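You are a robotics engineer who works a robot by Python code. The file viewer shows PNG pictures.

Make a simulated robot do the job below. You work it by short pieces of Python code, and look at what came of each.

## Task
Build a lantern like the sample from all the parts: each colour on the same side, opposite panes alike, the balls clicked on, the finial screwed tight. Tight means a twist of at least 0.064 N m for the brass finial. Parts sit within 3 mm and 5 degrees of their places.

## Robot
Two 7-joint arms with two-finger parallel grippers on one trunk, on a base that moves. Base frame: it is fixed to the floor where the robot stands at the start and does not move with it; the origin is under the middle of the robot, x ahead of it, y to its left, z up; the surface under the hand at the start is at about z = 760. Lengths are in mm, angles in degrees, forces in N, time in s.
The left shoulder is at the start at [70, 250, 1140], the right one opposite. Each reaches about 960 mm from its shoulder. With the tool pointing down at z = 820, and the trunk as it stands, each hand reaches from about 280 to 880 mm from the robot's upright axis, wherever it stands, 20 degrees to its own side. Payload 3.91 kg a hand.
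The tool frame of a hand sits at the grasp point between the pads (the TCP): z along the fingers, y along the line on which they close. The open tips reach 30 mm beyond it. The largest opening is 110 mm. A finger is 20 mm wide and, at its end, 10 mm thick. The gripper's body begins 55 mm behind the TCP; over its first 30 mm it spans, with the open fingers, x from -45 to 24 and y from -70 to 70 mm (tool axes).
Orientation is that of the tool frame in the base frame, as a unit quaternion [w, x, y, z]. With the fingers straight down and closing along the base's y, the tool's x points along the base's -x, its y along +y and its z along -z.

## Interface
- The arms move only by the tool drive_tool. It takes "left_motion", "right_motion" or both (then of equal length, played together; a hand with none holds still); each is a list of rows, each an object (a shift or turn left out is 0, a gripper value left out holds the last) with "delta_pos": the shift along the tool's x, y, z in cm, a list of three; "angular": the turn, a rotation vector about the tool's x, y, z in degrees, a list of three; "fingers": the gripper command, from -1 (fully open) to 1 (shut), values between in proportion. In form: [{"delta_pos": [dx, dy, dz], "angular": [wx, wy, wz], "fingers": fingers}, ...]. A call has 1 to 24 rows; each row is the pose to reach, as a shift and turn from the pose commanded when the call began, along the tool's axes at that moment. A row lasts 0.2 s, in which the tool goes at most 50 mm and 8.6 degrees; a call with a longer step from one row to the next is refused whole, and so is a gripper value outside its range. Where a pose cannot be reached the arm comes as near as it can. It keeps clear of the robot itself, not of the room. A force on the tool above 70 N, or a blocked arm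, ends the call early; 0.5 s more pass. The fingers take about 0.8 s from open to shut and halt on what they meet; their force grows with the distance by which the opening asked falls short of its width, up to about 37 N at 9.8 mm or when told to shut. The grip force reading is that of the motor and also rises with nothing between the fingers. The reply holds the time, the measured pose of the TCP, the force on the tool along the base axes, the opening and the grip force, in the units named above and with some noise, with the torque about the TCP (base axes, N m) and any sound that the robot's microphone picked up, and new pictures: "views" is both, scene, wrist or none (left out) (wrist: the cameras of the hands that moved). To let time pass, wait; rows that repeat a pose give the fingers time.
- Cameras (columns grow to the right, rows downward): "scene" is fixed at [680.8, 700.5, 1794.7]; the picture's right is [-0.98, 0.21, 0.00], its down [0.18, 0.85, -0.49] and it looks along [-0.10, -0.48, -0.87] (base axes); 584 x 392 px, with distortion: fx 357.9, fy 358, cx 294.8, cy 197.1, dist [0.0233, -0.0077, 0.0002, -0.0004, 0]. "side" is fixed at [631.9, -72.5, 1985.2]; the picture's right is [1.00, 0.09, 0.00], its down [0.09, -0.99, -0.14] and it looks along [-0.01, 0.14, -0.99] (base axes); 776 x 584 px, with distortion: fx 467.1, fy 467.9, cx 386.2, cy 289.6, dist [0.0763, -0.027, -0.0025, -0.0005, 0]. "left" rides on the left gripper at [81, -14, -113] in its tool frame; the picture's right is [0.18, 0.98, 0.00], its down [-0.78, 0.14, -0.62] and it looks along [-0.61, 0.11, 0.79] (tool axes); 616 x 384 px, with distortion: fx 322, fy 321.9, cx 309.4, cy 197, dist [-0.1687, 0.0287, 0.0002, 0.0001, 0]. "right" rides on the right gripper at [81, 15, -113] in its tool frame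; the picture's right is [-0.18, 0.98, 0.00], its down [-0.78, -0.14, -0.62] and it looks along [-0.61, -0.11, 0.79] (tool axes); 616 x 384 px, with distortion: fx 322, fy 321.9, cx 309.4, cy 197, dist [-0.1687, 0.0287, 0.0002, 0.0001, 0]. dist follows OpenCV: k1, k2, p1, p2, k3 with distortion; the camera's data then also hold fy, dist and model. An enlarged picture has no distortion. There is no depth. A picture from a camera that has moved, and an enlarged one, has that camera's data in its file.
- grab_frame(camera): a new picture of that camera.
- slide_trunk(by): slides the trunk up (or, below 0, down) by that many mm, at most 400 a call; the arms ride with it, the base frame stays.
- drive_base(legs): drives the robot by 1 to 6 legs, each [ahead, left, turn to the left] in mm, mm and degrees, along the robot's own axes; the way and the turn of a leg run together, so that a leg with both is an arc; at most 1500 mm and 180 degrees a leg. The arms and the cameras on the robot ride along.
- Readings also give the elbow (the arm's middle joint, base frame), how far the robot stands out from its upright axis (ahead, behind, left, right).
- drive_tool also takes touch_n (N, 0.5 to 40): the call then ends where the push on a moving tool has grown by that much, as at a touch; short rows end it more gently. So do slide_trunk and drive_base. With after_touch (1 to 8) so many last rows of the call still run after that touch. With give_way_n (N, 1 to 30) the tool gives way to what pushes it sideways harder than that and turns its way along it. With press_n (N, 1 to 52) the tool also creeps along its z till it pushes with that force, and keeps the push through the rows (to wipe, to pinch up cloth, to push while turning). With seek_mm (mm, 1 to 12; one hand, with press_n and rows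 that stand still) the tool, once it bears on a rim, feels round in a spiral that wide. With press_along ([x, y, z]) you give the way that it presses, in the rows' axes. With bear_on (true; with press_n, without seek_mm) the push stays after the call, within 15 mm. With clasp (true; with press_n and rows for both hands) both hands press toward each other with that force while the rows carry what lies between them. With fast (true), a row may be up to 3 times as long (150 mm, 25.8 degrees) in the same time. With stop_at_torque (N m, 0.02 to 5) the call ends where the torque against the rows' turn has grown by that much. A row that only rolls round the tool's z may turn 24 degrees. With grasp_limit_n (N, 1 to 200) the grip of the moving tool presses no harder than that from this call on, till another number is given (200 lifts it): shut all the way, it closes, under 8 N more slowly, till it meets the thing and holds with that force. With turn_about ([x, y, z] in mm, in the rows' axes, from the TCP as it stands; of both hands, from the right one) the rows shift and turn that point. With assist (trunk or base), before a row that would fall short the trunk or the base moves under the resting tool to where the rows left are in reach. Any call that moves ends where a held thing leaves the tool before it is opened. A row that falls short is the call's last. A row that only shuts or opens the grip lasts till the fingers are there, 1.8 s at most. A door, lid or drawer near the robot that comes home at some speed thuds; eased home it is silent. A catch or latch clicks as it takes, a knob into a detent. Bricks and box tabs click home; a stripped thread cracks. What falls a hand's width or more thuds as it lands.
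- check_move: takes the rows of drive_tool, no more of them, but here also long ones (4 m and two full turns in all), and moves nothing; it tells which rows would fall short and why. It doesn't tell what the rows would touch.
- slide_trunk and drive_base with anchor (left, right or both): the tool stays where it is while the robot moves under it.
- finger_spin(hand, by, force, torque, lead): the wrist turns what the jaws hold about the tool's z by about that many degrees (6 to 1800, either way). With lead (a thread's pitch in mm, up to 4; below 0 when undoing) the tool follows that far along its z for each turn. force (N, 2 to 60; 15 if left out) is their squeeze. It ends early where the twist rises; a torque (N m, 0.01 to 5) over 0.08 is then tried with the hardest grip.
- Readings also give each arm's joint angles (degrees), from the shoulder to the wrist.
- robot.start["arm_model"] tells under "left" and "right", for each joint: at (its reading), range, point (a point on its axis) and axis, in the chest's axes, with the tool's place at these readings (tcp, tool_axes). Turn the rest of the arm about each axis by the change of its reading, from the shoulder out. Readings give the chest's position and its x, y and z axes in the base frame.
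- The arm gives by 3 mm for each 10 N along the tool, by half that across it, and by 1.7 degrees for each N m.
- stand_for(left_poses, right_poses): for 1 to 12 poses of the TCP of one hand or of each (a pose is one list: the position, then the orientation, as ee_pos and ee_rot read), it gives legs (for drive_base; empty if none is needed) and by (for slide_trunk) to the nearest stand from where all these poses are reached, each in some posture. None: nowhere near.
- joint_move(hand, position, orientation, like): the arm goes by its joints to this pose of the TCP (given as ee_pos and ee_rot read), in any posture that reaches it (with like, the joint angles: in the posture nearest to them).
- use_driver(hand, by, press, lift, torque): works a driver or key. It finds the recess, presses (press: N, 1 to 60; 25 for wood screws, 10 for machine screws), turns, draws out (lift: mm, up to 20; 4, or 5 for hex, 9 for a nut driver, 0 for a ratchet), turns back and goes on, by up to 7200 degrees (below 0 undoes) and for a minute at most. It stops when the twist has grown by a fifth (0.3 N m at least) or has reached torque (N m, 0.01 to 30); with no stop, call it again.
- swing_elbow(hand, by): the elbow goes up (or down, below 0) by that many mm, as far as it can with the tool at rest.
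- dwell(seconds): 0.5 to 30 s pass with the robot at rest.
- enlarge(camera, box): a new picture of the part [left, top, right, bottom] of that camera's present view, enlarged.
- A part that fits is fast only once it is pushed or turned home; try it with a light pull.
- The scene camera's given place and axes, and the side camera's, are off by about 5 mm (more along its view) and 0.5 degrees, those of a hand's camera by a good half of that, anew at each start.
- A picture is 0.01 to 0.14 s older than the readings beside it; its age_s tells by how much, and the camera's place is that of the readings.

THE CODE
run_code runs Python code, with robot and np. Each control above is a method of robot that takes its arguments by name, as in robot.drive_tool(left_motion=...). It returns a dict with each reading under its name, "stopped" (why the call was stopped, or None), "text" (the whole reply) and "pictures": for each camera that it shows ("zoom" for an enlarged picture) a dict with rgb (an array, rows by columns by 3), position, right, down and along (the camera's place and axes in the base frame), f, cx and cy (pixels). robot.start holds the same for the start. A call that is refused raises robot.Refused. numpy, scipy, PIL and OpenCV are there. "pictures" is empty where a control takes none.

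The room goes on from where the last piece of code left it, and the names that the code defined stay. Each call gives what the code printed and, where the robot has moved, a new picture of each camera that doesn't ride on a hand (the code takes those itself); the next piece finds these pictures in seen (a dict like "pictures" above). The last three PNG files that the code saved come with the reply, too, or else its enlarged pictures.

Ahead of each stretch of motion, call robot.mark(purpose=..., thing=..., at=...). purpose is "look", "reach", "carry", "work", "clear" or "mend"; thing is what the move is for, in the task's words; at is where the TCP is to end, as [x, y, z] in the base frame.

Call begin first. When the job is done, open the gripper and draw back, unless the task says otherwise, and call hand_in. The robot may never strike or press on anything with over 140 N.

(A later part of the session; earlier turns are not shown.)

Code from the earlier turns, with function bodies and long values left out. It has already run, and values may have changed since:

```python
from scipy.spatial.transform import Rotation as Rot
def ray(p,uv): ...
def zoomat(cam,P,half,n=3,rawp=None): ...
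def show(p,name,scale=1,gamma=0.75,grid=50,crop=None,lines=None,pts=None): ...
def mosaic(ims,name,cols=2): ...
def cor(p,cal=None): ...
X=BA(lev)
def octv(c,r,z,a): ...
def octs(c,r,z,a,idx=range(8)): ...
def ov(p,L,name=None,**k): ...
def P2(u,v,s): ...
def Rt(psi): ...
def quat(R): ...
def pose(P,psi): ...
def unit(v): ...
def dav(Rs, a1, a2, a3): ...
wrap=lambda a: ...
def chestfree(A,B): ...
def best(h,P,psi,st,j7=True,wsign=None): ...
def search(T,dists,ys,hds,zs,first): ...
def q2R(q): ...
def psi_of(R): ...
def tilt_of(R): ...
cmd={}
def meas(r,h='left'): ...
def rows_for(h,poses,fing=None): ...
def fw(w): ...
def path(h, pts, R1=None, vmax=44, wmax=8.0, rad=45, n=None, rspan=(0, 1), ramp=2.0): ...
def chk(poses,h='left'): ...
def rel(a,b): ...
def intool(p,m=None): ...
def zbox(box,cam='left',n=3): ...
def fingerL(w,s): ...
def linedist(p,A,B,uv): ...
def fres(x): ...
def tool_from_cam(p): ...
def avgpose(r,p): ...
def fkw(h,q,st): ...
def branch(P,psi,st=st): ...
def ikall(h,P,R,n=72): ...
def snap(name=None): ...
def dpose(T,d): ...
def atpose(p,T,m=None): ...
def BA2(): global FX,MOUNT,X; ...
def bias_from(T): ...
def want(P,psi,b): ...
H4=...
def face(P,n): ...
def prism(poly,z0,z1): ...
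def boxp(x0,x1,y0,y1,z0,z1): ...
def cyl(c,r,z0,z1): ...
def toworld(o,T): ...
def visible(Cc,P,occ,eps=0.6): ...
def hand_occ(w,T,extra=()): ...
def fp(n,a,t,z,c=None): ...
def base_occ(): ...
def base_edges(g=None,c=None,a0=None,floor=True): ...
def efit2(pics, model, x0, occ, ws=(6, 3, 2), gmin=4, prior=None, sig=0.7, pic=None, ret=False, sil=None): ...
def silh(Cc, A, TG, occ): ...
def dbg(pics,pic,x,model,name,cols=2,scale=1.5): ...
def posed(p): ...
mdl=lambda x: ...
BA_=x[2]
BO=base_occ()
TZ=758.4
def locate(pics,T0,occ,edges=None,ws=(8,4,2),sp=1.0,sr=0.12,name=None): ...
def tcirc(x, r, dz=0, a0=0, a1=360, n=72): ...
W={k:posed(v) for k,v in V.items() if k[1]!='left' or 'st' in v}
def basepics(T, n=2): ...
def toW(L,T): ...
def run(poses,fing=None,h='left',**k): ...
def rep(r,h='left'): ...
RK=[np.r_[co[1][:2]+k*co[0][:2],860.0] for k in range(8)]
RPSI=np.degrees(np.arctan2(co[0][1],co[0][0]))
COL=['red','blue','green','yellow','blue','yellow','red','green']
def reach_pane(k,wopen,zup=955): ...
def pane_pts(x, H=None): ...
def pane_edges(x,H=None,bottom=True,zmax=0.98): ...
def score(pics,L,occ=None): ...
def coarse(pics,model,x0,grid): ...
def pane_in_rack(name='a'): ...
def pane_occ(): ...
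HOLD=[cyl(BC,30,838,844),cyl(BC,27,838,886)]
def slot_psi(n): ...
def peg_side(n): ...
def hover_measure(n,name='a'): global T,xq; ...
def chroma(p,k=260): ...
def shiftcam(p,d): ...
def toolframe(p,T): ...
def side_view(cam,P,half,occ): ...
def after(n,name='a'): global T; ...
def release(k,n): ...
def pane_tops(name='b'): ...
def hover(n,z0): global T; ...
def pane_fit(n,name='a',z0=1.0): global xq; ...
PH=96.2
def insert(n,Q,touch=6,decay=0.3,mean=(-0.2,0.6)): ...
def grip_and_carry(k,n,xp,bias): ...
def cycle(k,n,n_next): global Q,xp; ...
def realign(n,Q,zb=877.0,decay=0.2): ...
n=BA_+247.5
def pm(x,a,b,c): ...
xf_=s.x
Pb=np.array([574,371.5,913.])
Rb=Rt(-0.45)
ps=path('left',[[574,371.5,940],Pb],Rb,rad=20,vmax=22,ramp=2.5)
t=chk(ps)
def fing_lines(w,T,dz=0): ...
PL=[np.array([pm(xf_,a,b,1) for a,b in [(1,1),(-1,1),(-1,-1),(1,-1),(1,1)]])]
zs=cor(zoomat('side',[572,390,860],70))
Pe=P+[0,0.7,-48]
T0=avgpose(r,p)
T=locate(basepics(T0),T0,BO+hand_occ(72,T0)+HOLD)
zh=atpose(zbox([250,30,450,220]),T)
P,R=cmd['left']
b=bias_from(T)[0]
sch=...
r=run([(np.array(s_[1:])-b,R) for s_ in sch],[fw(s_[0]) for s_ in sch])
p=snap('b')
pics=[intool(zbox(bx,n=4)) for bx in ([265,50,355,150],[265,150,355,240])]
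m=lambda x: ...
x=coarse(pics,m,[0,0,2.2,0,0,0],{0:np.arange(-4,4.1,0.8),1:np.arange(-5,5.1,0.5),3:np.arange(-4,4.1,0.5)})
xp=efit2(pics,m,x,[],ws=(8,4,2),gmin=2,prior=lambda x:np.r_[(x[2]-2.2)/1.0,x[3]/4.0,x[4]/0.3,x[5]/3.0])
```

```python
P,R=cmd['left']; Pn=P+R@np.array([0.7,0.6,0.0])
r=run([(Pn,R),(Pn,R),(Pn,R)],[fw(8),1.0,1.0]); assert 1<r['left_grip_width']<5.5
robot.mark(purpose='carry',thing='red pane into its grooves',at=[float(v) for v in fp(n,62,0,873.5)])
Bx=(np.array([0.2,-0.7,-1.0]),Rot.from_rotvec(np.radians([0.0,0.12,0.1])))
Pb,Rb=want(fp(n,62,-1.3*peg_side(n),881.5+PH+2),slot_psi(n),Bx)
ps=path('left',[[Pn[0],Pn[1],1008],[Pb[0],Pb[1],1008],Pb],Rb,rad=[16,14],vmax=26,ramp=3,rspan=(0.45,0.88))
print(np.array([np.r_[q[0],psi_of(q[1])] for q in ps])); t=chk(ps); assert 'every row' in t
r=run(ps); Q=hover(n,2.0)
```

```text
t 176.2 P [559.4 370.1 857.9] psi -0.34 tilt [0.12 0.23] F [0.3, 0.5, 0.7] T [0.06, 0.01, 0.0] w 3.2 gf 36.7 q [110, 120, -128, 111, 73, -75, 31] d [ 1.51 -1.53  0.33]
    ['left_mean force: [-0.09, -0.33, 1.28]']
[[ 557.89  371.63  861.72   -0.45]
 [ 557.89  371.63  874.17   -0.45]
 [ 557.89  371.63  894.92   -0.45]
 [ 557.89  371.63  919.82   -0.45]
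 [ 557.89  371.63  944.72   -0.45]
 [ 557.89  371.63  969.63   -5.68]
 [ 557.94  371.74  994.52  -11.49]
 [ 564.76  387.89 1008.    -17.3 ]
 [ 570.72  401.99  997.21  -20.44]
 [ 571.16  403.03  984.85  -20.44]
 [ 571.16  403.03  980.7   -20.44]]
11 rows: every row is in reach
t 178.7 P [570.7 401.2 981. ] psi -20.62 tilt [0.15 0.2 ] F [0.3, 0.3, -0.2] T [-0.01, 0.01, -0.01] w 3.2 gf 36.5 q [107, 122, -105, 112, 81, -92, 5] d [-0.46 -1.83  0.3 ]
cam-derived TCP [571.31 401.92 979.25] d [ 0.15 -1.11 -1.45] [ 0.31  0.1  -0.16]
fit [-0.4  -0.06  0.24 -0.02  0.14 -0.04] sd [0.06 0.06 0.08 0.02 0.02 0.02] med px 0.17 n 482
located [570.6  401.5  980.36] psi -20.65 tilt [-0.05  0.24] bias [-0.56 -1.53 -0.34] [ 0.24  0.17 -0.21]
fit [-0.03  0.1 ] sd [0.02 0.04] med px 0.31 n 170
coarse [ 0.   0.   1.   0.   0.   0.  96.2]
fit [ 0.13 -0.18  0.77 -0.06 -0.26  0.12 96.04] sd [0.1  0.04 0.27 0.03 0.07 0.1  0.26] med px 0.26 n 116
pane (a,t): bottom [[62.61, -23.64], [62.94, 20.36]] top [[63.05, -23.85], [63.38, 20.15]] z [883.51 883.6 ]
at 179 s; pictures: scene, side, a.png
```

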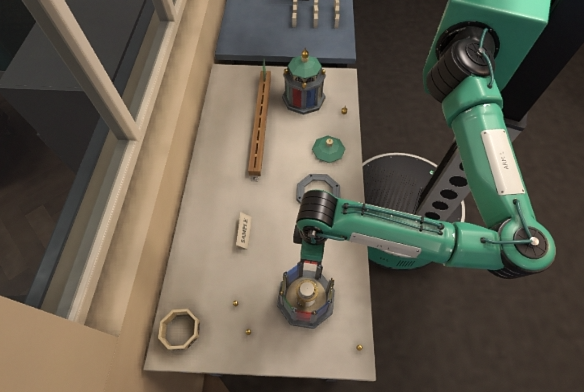

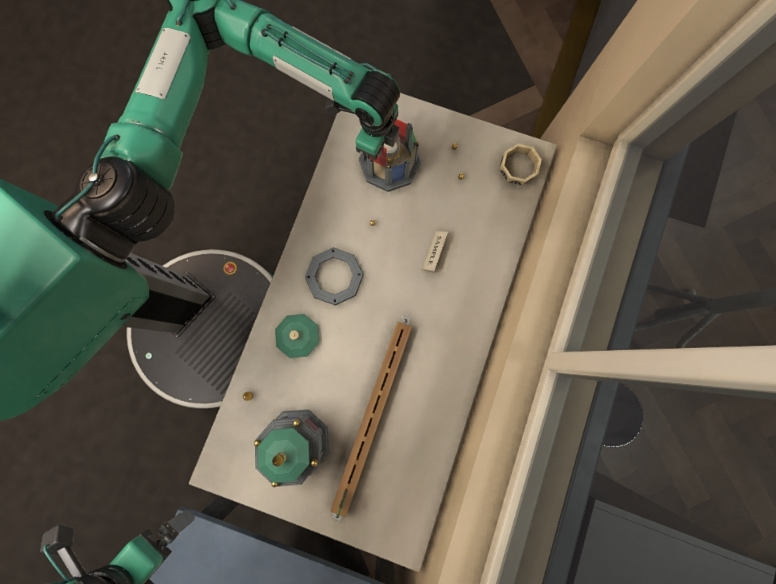

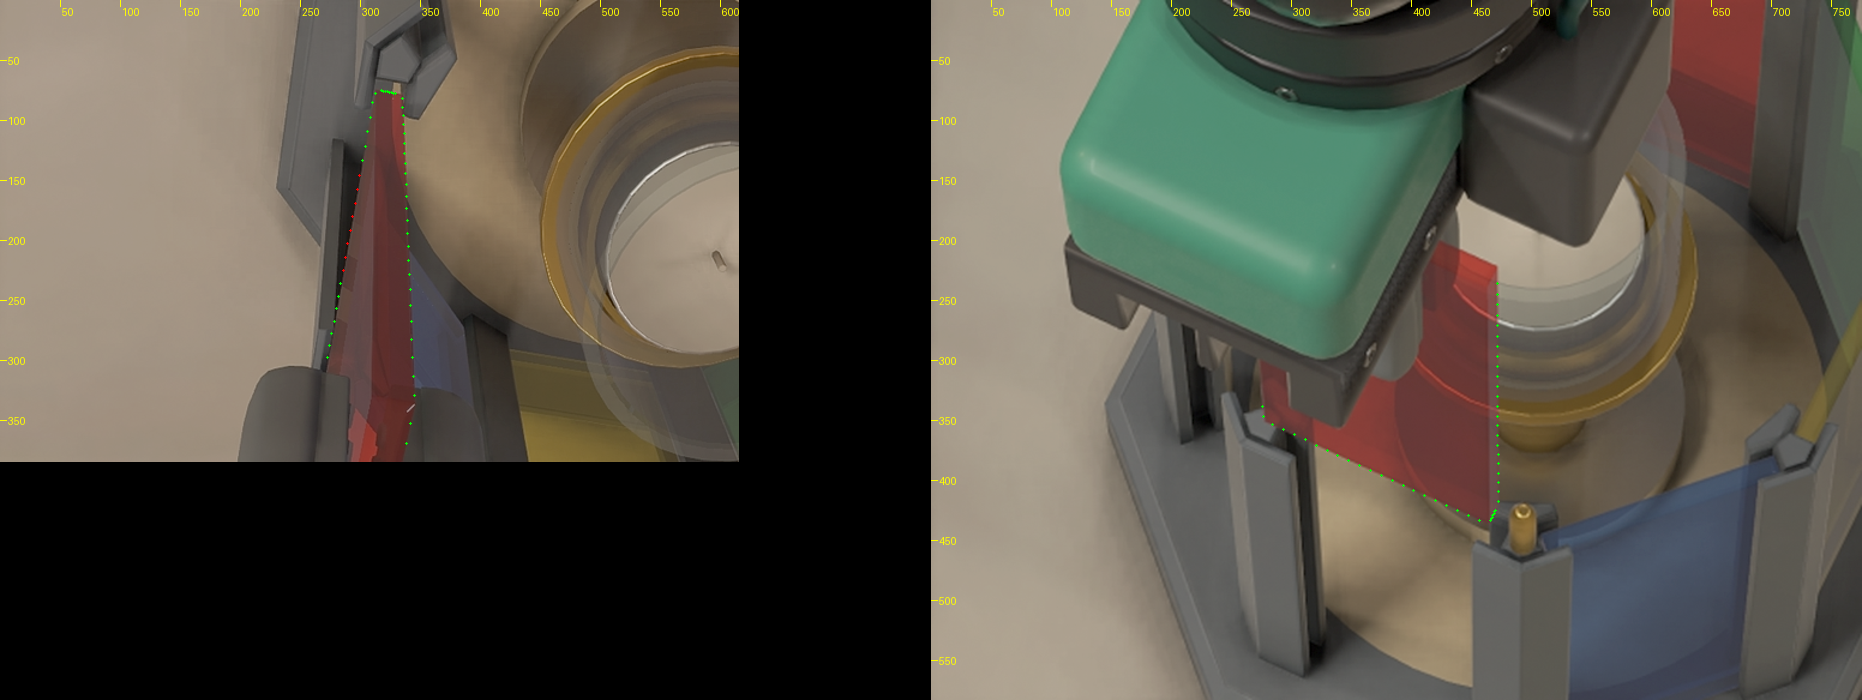

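```python
insert.__defaults__=(6,0.15,(0.1,-1.0))
cycle(6,n,None)
BR=(np.array([-1.0,1.0,-0.8]),Rot.from_rotvec(np.radians([0.2,0.05,-0.1])))
def reach_pane(k,wopen,zup=955):
    robot.mark(purpose='reach',thing=COL[k]+' pane',at=[float(RK[k][0]),float(RK[k][1]),857])
    P,R=cmd['left']; Pc,Rc=want(RK[k]+[0,0,-3],RPSI,BR)
    ps=path('left',[[P[0],P[1],zup],[Pc[0],Pc[1],935],Pc],Rc,rad=[20,35],vmax=49,ramp=3.4,rspan=(0.1,0.85)); t=chk(ps)
    assert 'every row' in t and len(ps)<=24
    return run(ps,[fw(wopen)]*3+[fw(22)]*(len(ps)-3))
def pane_in_rack(name='a',z0=1.2):
    pics=[intool(zbox(b,n=4)) for b in ([270,60,350,155],[270,150,350,240])]
    m=lambda x:pane_edges(x,bottom=False,zmax=0.65)[:6]
    x=coarse(pics,m,[0,0,z0,0,0,0],{0:np.arange(-4,4.1,0.4),1:np.arange(-4,4.1,0.25)})
    x=efit2(pics,m,x,[],ws=(6,3,2),gmin=2,prior=lambda x:np.r_[(x[2]-z0)/1.5,x[3]/1.0,x[4]/0.15,x[5]/1.0])
    if name: mosaic([ov(q,m(x),scale=1.2) for q in pics],name)
    return x
r=reach_pane(7,14); p=snap(); xp=pane_in_rack('a',-3)
```

```text
shift [1.72 0.12 0.  ]
t 184.3 P [573.6 401.7 872.1] psi -20.51 tilt [0.04 0.23] F [0.4, 0.1, 2.3] T [0.01, 0.11, 0.03] w 3.2 gf 36.6 q [109, 121, -123, 107, 76, -77, 5] d [ 0.55 -1.62 -0.  ]
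    ["stopped in row 23 (left hand): the force on the tool changed by as much as was asked; the commanded pose now lies on the row's line, as far along as the tool got"]
left to floor (reading) 0.9
cam-derived TCP [574.41 402.8  872.02] d [ 1.36 -0.52 -0.08] [ 0.15  0.15 -0.16]
fit [-1.11 -0.32  0.85  0.01  0.12 -0.07] sd [0.03 0.03 0.07 0.02 0.02 0.02] med px 0.2 n 296
located [572.9  401.92 872.91] psi -20.62 tilt [-0.11  0.2 ] bias [-0.16 -1.4   0.81] [ 0.2   0.23 -0.19]
pane (a,t) [[61.53, -21.7], [61.84, 22.3], [61.86, -21.84], [62.17, 22.16]] z [776.07 776.14 872.11 872.17]
t 184.8 P [573.5 401.3 874.4] psi -20.51 tilt [0.47 0.03] F [-0.3, 0.5, -0.5] T [0.0, 0.0, -0.01] w 14.1 gf 0.0 q [108, 121, -123, 107, 75, -76, 5] d [ 0.45 -2.02  2.3 ]
    ['left_mean force: [-0.27, 0.04, 0.55]']
23 rows: every row is in reach
t 190.5 P [ 563.4 -409.8  857.2] psi -104.38 tilt [-0.09 -0.07] F [0.1, -0.6, 0.6] T [0.01, -0.01, -0.02] w 22.1 gf 0.0 q [85, 5, -111, 57, 98, -69, -18] d [ 0.57  0.04 -0.6 ]
cam-derived TCP [ 563.15 -409.41  856.35] d [ 0.33  0.43 -1.45] [0.17 0.09 0.1 ]
fit [ 0.35 -2.33 -3.43 -0.06 -0.08  0.05] sd [0.13 0.02 0.19 0.04 0.12 0.05] med px 0.15 n 101
at 191 s; pictures: scene, side, a.png
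```

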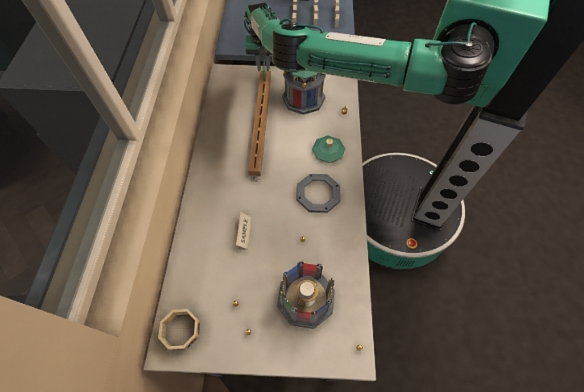

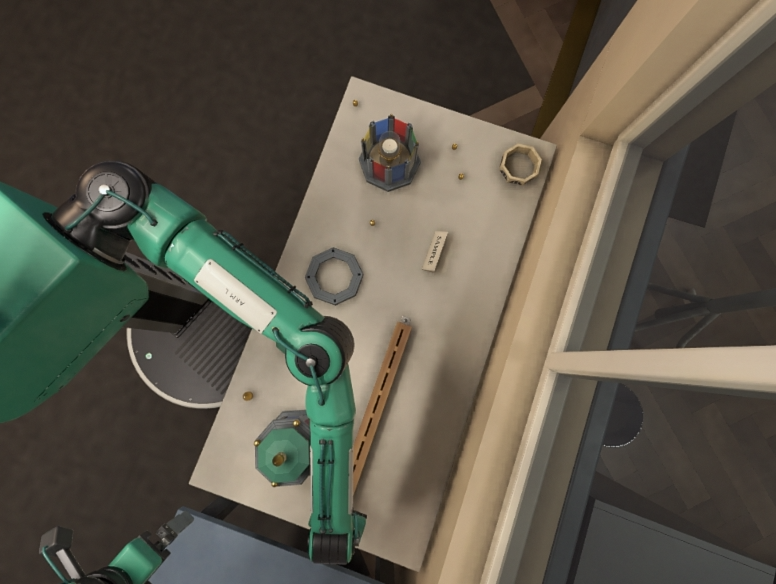

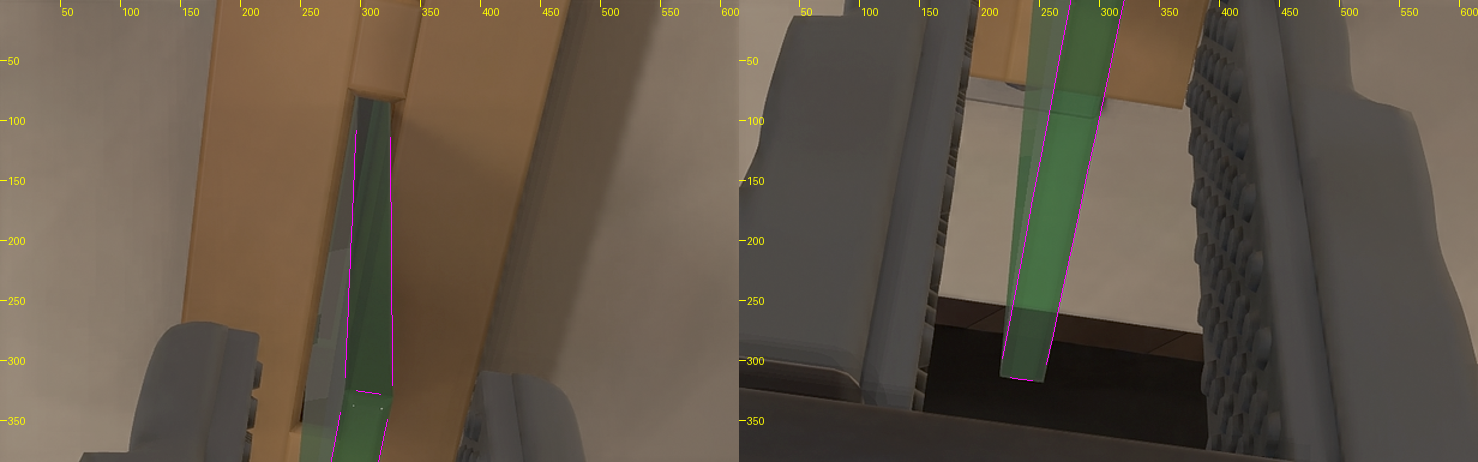

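```python
z=pane_tops('b')
P,R=cmd['left']; Pn=P+R@np.array([xp[0],xp[1],0.0])
r=run([(Pn,R),(Pn,R),(Pn,R)],[fw(12),fw(9),1.0]); assert 1<r['left_grip_width']<5.5
n=BA_+202.5
robot.mark(purpose='carry',thing='green pane into its grooves',at=[float(v) for v in fp(n,62,0,868.5)])
r=run([(Pn+[0,0,dz],R) for dz in (3,8,14,21,28,35)],touch_n=10); p=snap()
pics=[intool(zbox(bx,n=4)) for bx in ([265,50,355,150],[265,150,355,240])]
m=lambda x:pane_edges(x)[:3]+pane_edges(x)[4:5]+pane_edges(x)[7:9]
x=coarse(pics,m,[0,0,-3.4,0,0,0],{0:np.arange(-1.6,1.7,0.4),2:np.arange(-2,14,1.)})
xp=efit2(pics,m,x,[],ws=(6,4,2),gmin=2,prior=lambda x:np.r_[x[0]/1.0,x[3]/1.0,x[4]/0.3,x[5]/1.0])
mosaic([ov(q,m(xp),scale=1.2) for q in pics],'a')
```

```text
fit [ 0.04 -0.1 ] sd [0.02 0.04] med px 0.23 n 375
t 191.5 P [ 560.3 -409.8  858.1] psi -104.22 tilt [ 0.48 -0.06] F [-0.1, -0.1, 0.1] T [0.0, 0.01, 0.02] w 3.1 gf 36.8 q [85, 5, -112, 58, 97, -68, -17] d [-0.36 -0.87  0.31]
    ['left_mean force: [-0.08, -0.25, -0.07]']
t 193.4 P [ 561.4 -409.8  894. ] psi -104.22 tilt [ 0.48 -0.06] F [-0.9, 0.1, 0.1] T [0.03, -0.04, -0.03] w 3.1 gf 36.8 q [88, 7, -110, 60, 98, -71, -16] d [ 0.74 -0.87  1.21]
cam-derived TCP [ 560.47 -408.89  893.02] d [-0.19  0.04  0.22] [ 0.16 -0.25 -0.08]
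fit [ 1.28  0.06 -2.72  0.    0.01 -0.14] sd [0.36 0.09 0.74 0.03 0.11 0.05] med px 0.13 n 105
at 193 s; pictures: scene, side, b.png, a.png
```

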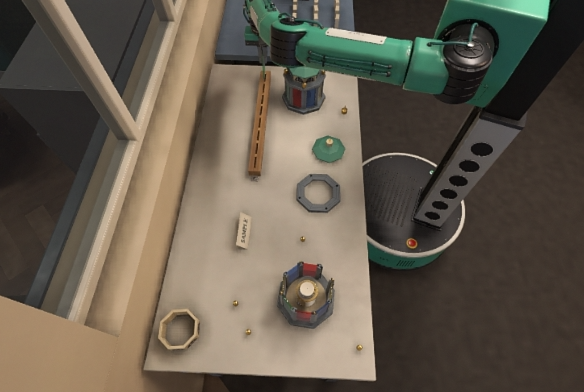

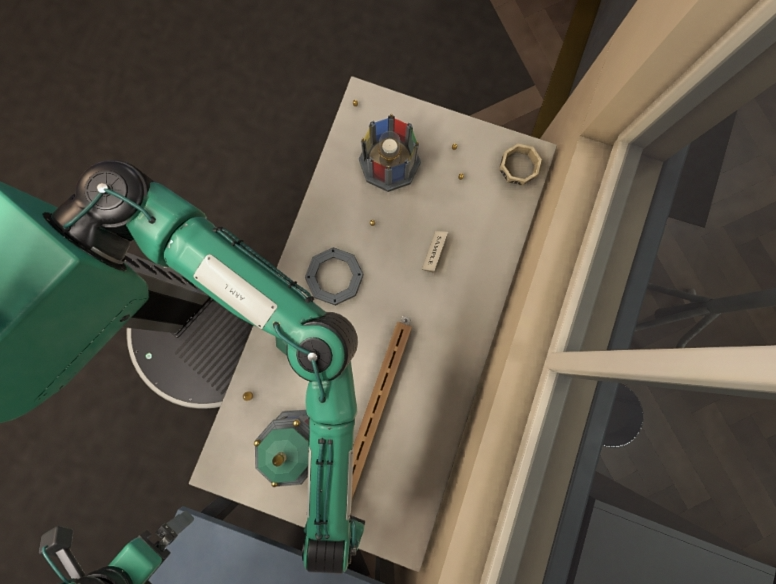

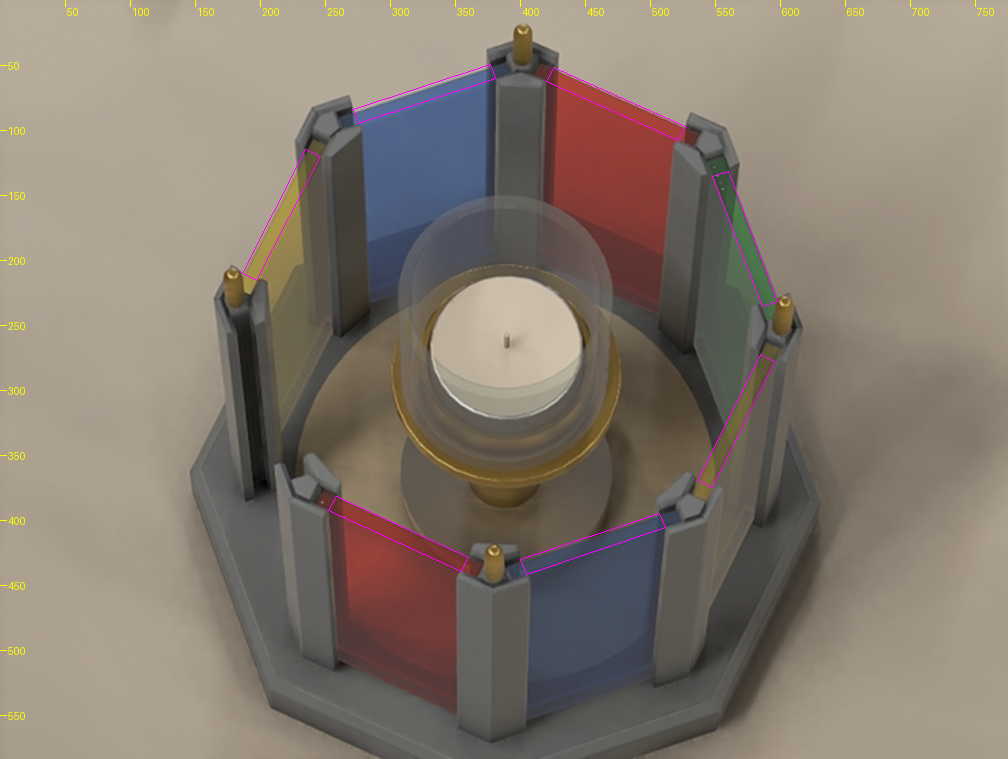

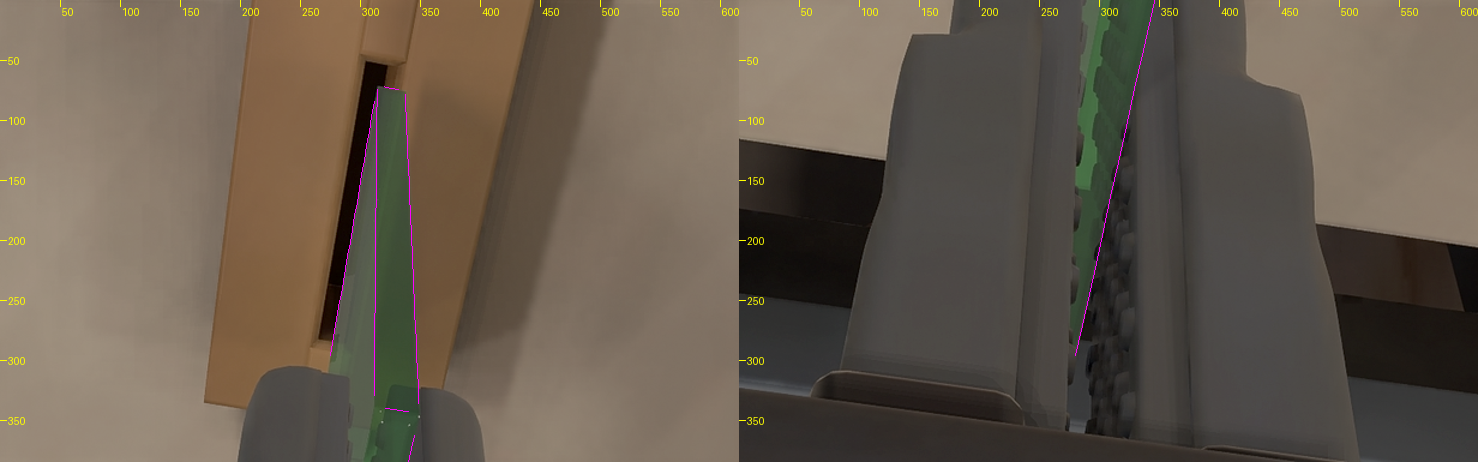

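```python
Pn=cmd['left'][0]; Bx=(np.array([-0.1,-0.8,-0.5]),Rot.from_rotvec(np.radians([0.2,0.15,-0.05])))
Pb,Rb=want(fp(n,62,-1.3*peg_side(n)-0.0,882+PH-3),slot_psi(n),Bx); Pb=Pb-Rb@np.array([0.8,0,0])
ps=path('left',[Pn+[15,50,50],Pb+[10,-130,40],Pb+[0,0,40],Pb],Rb,rad=[40,60,18],vmax=43,ramp=3.4,rspan=(0.15,0.88))
t=chk(ps); assert 'every row' in t and len(ps)<=24
r=run(ps); assert r['stopped'] is None; Q=hover(n,-3.0)
```

```text
Traceback (most recent call last):
  File "code75", line 5, in <module>
    t=chk(ps); assert 'every row' in t and len(ps)<=24
  File "code22", line 55, in chk
    t=robot.check_move(**{h+'_motion':rows_for(h,poses)})['text']; print(len(poses),'rows:',t); return t
      ~~~~~~~~~~~~~~~~^^^^^^^^^^^^^^^^^^^^^^^^^^^^^^^^^^^
Refused: the rows must be a list of 1 to 24 entries
at 193 s; pictures: none, as the robot has not moved
```

```python
ps=path('left',[Pn+[15,50,50],Pb+[10,-130,40],Pb+[0,0,40],Pb],Rb,rad=[40,60,18],n=24,ramp=3.2,rspan=(0.15,0.88))
A=np.array([Pn]+[q[0] for q in ps]); print(np.linalg.norm(np.diff(A,axis=0),axis=1).max(),A[:4]-Pn)
t=chk(ps); assert 'every row' in t
r=run(ps); assert r['stopped'] is None; Q=hover(n,-3.0)
```

```text
43.08792701017386 [[ 0.    0.    0.  ]
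 [ 1.4   4.66  4.66]
 [ 5.59 18.63 18.63]
 [11.1  44.86 38.7 ]]
24 rows: every row is in reach
t 198.7 P [539.2 432.7 976.1] psi -65.25 tilt [ 0.19 -0.12] F [0.3, 0.6, 0.3] T [-0.02, 0.0, 0.02] w 3.1 gf 36.9 q [109, 129, -105, 113, 79, -94, -45] d [ 0.44 -0.33  0.4 ]
cam-derived TCP [539.09 433.78 974.98] d [ 0.33  0.75 -0.72] [ 0.04 -0.09 -0.1 ]
fit [ 0.02  0.    0.37  0.09  0.08 -0.19] sd [0.07 0.06 0.07 0.02 0.03 0.02] med px 0.2 n 462
located [539.16 433.24 975.91] psi -65.50 tilt [ 0.13 -0.05] bias [0.41 0.21 0.21] [ 0.15  0.02 -0.22]
fit [-0.03  0.03] sd [0.02 0.06] med px 0.18 n 66
coarse [ 1.6  0.  -4.   0.   0.   0.  96.2]
fit [ 1.72 -0.16 -3.63 -0.01  0.    0.08 96.14] sd [0.23 0.04 0.32 0.03 0.18 0.1  0.28] med px 0.33 n 108
pane (a,t): bottom [[61.0, -22.16], [61.19, 21.84]] top [[61.18, -22.33], [61.37, 21.67]] z [883.36 883.44]
at 199 s; pictures: scene, side, a.png
```

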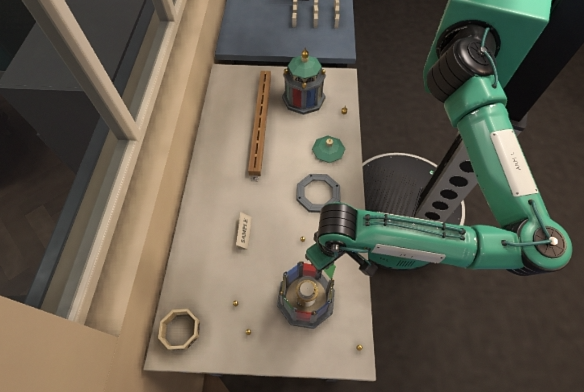

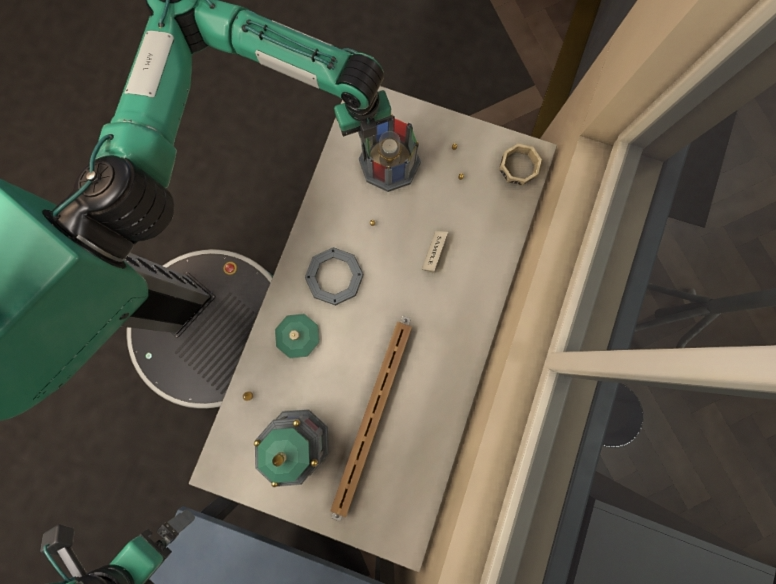

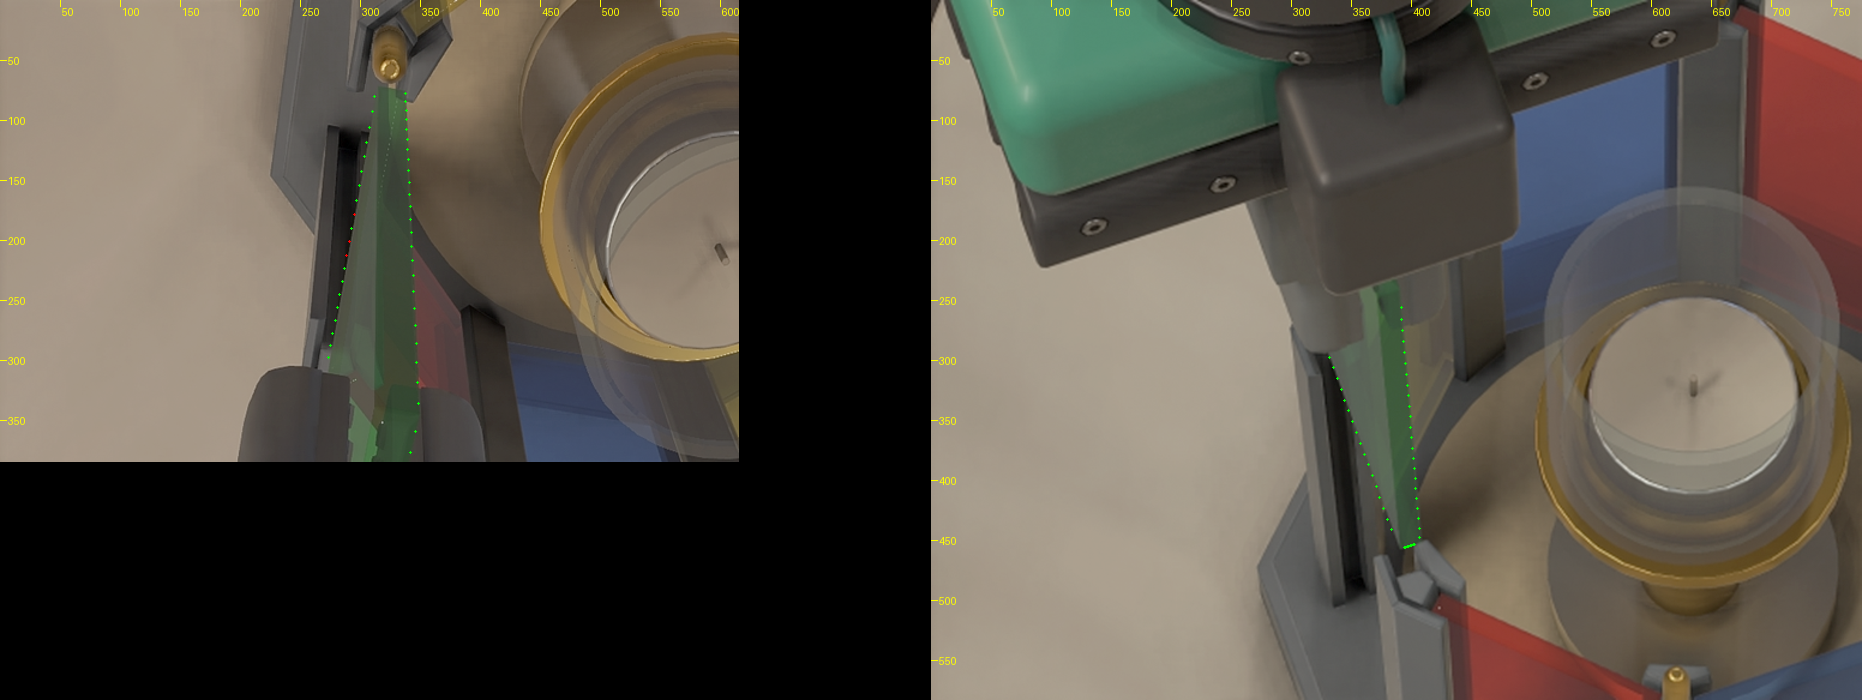

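```python
insert.__defaults__=(6,0.2,(0.1,-0.6))
cycle(7,n,None)
RP_=[W['ring','side'],W['ring','scene'],W['ring','left'],W['ring','right'],posed(H4['ring'])]
hh=np.array([X[k] for k in ['hE','hN','hW','hS']]); rc=hh.mean(0); ra=np.mean(wrap(np.degrees(np.arctan2(hh[:,1]-rc[1],hh[:,0]-rc[0]))-[0,90,180,270])); print(rc,ra)
zz=zoomat('scene',[rc[0]-25,rc[1]+55,765],30,n=5); z2=zoomat('side',[rc[0]+30,rc[1]-55,765],35,n=5)
p=posed(H4['ring'])
def rz(p,uv,ang):
    # point on the vertical plane through the ring's centre at that corner angle
    d=ray(p,uv)[0]; nn=np.array([-np.sin(np.radians(ang)),np.cos(np.radians(ang)),0]); t=(rc-p['position'])@nn/(d@nn); P=p['position']+t*d
    return np.array([np.linalg.norm(P[:2]-rc[:2]),P[2]])
print([rz(p,P2(u-924,v,1.5),ra+45) for u,v in [(1290,340),(1340,343),(1366,344),(1385,346),(1406,337),(1418,326)]])
print([rz(p,P2(u-924,v,1.5),ra+315) for u,v in [(1197,472),(1206,465),(1241,538)]])
print([rz(p,P2(u-924,v,1.5),ra+270) for u,v in [(1046,423),(1059,412),(1018,472)]])
mosaic([show(zz,None,scale=1.5),show(z2,None)],'a')
```

```text
shift [-0.65 -0.34  0.  ]
t 203.8 P [538.7 432.6 868.4] psi -65.25 tilt [ 0.1  -0.06] F [0.2, -1.0, 4.0] T [0.03, 0.08, 0.02] w 3.1 gf 37.1 q [111, 128, -122, 108, 73, -79, -45] d [ 0.48 -0.05  2.74]
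left to floor (reading) 1.5
cam-derived TCP [537.91 433.82 866.55] d [-0.31  1.17  0.89] [ 0.15 -0.08 -0.06]
fit [ 0.36  0.02  0.5  -0.02  0.07 -0.17] sd [0.03 0.02 0.07 0.02 0.03 0.02] med px 0.19 n 271
located [538.67 433.23 867.97] psi -65.47 tilt [ 0.09 -0.08] bias [0.45 0.58 2.31] [ 0.12  0.06 -0.18]
pane (a,t) [[61.54, -22.34], [61.7, 21.66], [61.65, -22.52], [61.81, 21.48]] z [775.41 775.49 871.55 871.64]
t 205.9 P [537.9 430.7 870. ] psi -65.35 tilt [-0.03 -0.25] F [1.3, 0.6, -1.0] T [-0.03, -0.01, 0.0] w 14.1 gf 0.1 q [110, 128, -122, 109, 73, -79, -45] d [-0.32 -1.95  4.34]
    ['left_mean force: [-0.19, -0.39, 0.04]']
[476.57 131.45 769.18] 8.15532100634227
[array([ 50.94, 769.36]), array([ 64.02, 769.2 ]), array([ 70.66, 768.85]), array([ 75.93, 769.2 ]), array([ 78.26, 764.15]), array([ 77.75, 758.25])]
[array([ 49.95, 768.83]), array([ 49.91, 765.45]), array([ 75.64, 769.14])]
[array([ 50.94, 767.43]), array([ 48.62, 764.01]), array([ 78.16, 767.77])]
at 206 s; pictures: scene, side, a.png
```

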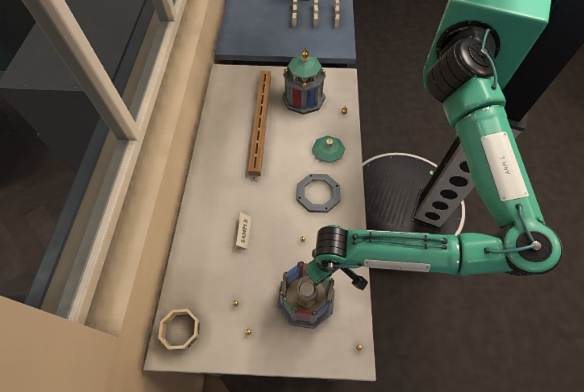

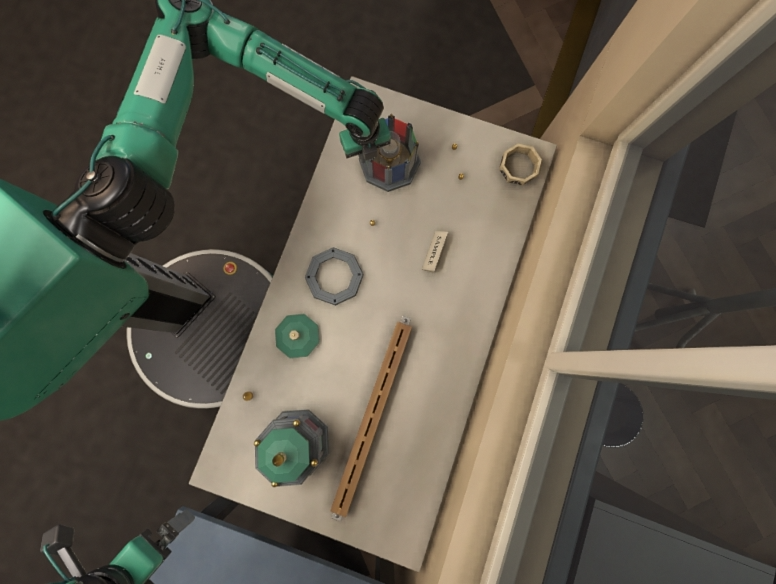

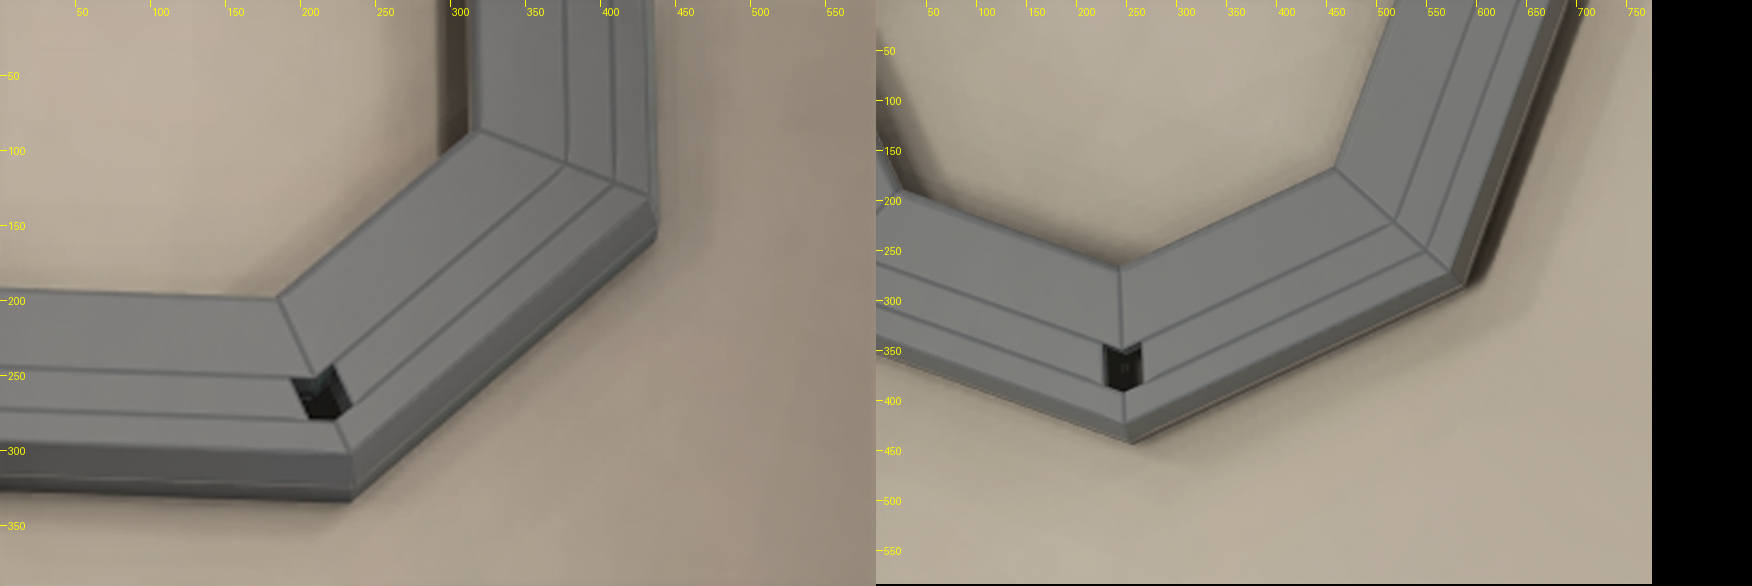

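```python
C225=np.cos(np.radians(22.5))
def rigid(x): return np.asarray(x[:3],float),Rot.from_rotvec(np.radians(x[3:6])).as_matrix()
def ring_local(g=(70,72,47,46)):
    # ring frame: origin at the middle of its top, z up, corners at 0,45,.. ; holes at 0,90,..
    L=[]
    for a,z in ((g[0],0),(g[1],-6),(g[1],-11),(g[2],0),(g[3],-1.2),(g[3],-6)): L+=octs([0,0],a/C225,z,0)
    return L
def oct_wall(a0,a1,z0,z1):
    u,v=octv([0,0],a0/C225,0,0),octv([0,0],a1/C225,0,0); return [prism([u[k],v[k],v[k+1],u[k+1]],z0,z1) for k in range(8)]
def frust_wall(a0b,a0t,a1b,a1t,z0,z1):
    o=[]
    for k in range(8):
        n_=np.radians(22.5+45*k); e=np.array([np.cos(n_),np.sin(n_),0]); s1=np.radians(45*k); s2=np.radians(45*k+45)
        so=(a1t-a1b)/(z1-z0); si=(a0t-a0b)/(z1-z0)
        N=np.array([e-[0,0,so],-e+[0,0,si],[np.sin(s1),-np.cos(s1),0],[-np.sin(s2),np.cos(s2),0],[0,0,1],[0,0,-1]],float)
        o.append((N,np.array([a1b-so*z0,-a0b+si*z0,0.02,0.02,z1,-z0])))
    return o
RO=frust_wall(46,46.3,72,70,-6,0)+oct_wall(68,72,-11,-6)
def fit_obj(pics,Lloc,Oloc,T0,occ,sp=(2,2,2,1,1,1),ws=(8,4,2),name=None,gmin=5):
    # 6-dof pose of a modelled part, using only its true outlines
    Tx=lambda x:(T0[0]+x[:3],Rot.from_rotvec(np.radians(x[3:6])).as_matrix()@T0[1])
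    m=lambda x:toW(Lloc,Tx(x)); A0=np.vstack(Lloc); TG0=np.vstack([unit(np.gradient(l,axis=0)) for l in Lloc])
    def sil(Cc,A,TG,o):
        C=T0[1].T@(Cc-T0[0]); v=unit(A0-C); s=unit(np.cross(v,TG0)+1e-9)
        return visible(C,A0+0.25*s+30*v,Oloc,0.01)|visible(C,A0-0.25*s+30*v,Oloc,0.01)
    x=efit2(pics,m,np.zeros(6),occ,ws=ws,gmin=gmin,prior=lambda x:x/np.array(sp),sil=sil,sig=1.0)
    if name: dbg(pics,lambda p,x:p,x,m,name,scale=1.2)
    return Tx(x)
Rz=lambda a:Rot.from_euler('z',a,degrees=True).as_matrix()
RL=ring_local()
TR=fit_obj(RP_,RL,RO,(np.r_[rc[:2],769.3],Rz(ra)),[],ws=(4,2,2),sp=(2,2,2,.2,.2,1),name='b'); print(TR[0],np.degrees(Rot.from_matrix(TR[1]).as_rotvec()))
ra=np.degrees(Rot.from_matrix(TR[1]).as_rotvec())[2]; gn=ra-22.5
Pg=fp(gn,59,0,TZ+33.5,TR[0][:2])
robot.mark(purpose='reach',thing='top ring',at=[float(Pg[0]),float(Pg[1]),789.5])
Bx=(np.array([0.0,-0.5,-0.5]),Rot.from_rotvec(np.radians([0.15,0.1,-0.1])))
P,R=cmd['left']; Pc,Rc=want(Pg,gn-90,Bx)
ps=path('left',[[P[0],P[1],945],[Pc[0],Pc[1],880],Pc],Rc,rad=[20,45],vmax=42,ramp=3.2,rspan=(0.15,0.85)); t=chk(ps); assert 'every row' in t
print(np.array([q[0] for q in ps])[:7])
r=run(ps,[fw(14)]*4+[fw(44)]*(len(ps)-4)); p=snap('c'); T0=avgpose(r,p)
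hp=[atpose(zbox(b),T0) for b in ([30,0,220,110],[30,90,220,230],[200,0,390,110],[200,90,390,240])]
TRh=fit_obj(hp,RL,RO,TR,hand_occ(44,T0),sp=(2,2,2,.2,.2,1),name='a')
Rin=T0[1].T@TRh[1]; Pin=T0[1].T@(TRh[0]-T0[0]); print('ring in tool',Pin,np.degrees(Rot.from_matrix(Rin@(Rt(gn-90).T@Rz(ra)).T).as_rotvec()))
```

```text
fit [ 0.06  0.07  0.07  0.06 -0.12  0.03] sd [0.02 0.02 0.05 0.05 0.07 0.07] med px 0.26 n 773
[476.63 131.52 769.37] [ 0.05 -0.12  8.19]
15 rows: every row is in reach
[[538.22 432.65 871.76]
 [538.22 432.65 890.08]
 [538.22 432.65 920.61]
 [537.87 407.21 939.64]
 [537.33 368.92 931.86]
 [536.79 330.65 923.97]
 [536.25 292.38 916.07]]
t 209.3 P [532.7 115.2 790.3] psi -104.13 tilt [ 0.32 -0.04] F [-0.5, -0.5, 0.1] T [0.01, 0.02, 0.0] w 44.1 gf 0.1 q [81, 78, -122, 119, 64, -56, -20] d [-1.1  -2.23 -2.1 ]
cam-derived TCP [533.75 115.61 789.88] d [-0.05 -1.83 -2.52] [ 0.28 -0.21  0.2 ]
fit [-0.44 -0.52 -1.1  -0.01  0.14  0.03] sd [0.03 0.03 0.06 0.06 0.06 0.07] med px 0.19 n 164
ring in tool [  1.21 -59.23  21.51] [ 0.32 -0.08  0.21]
at 209 s; pictures: scene, side, c.png, a.png
```

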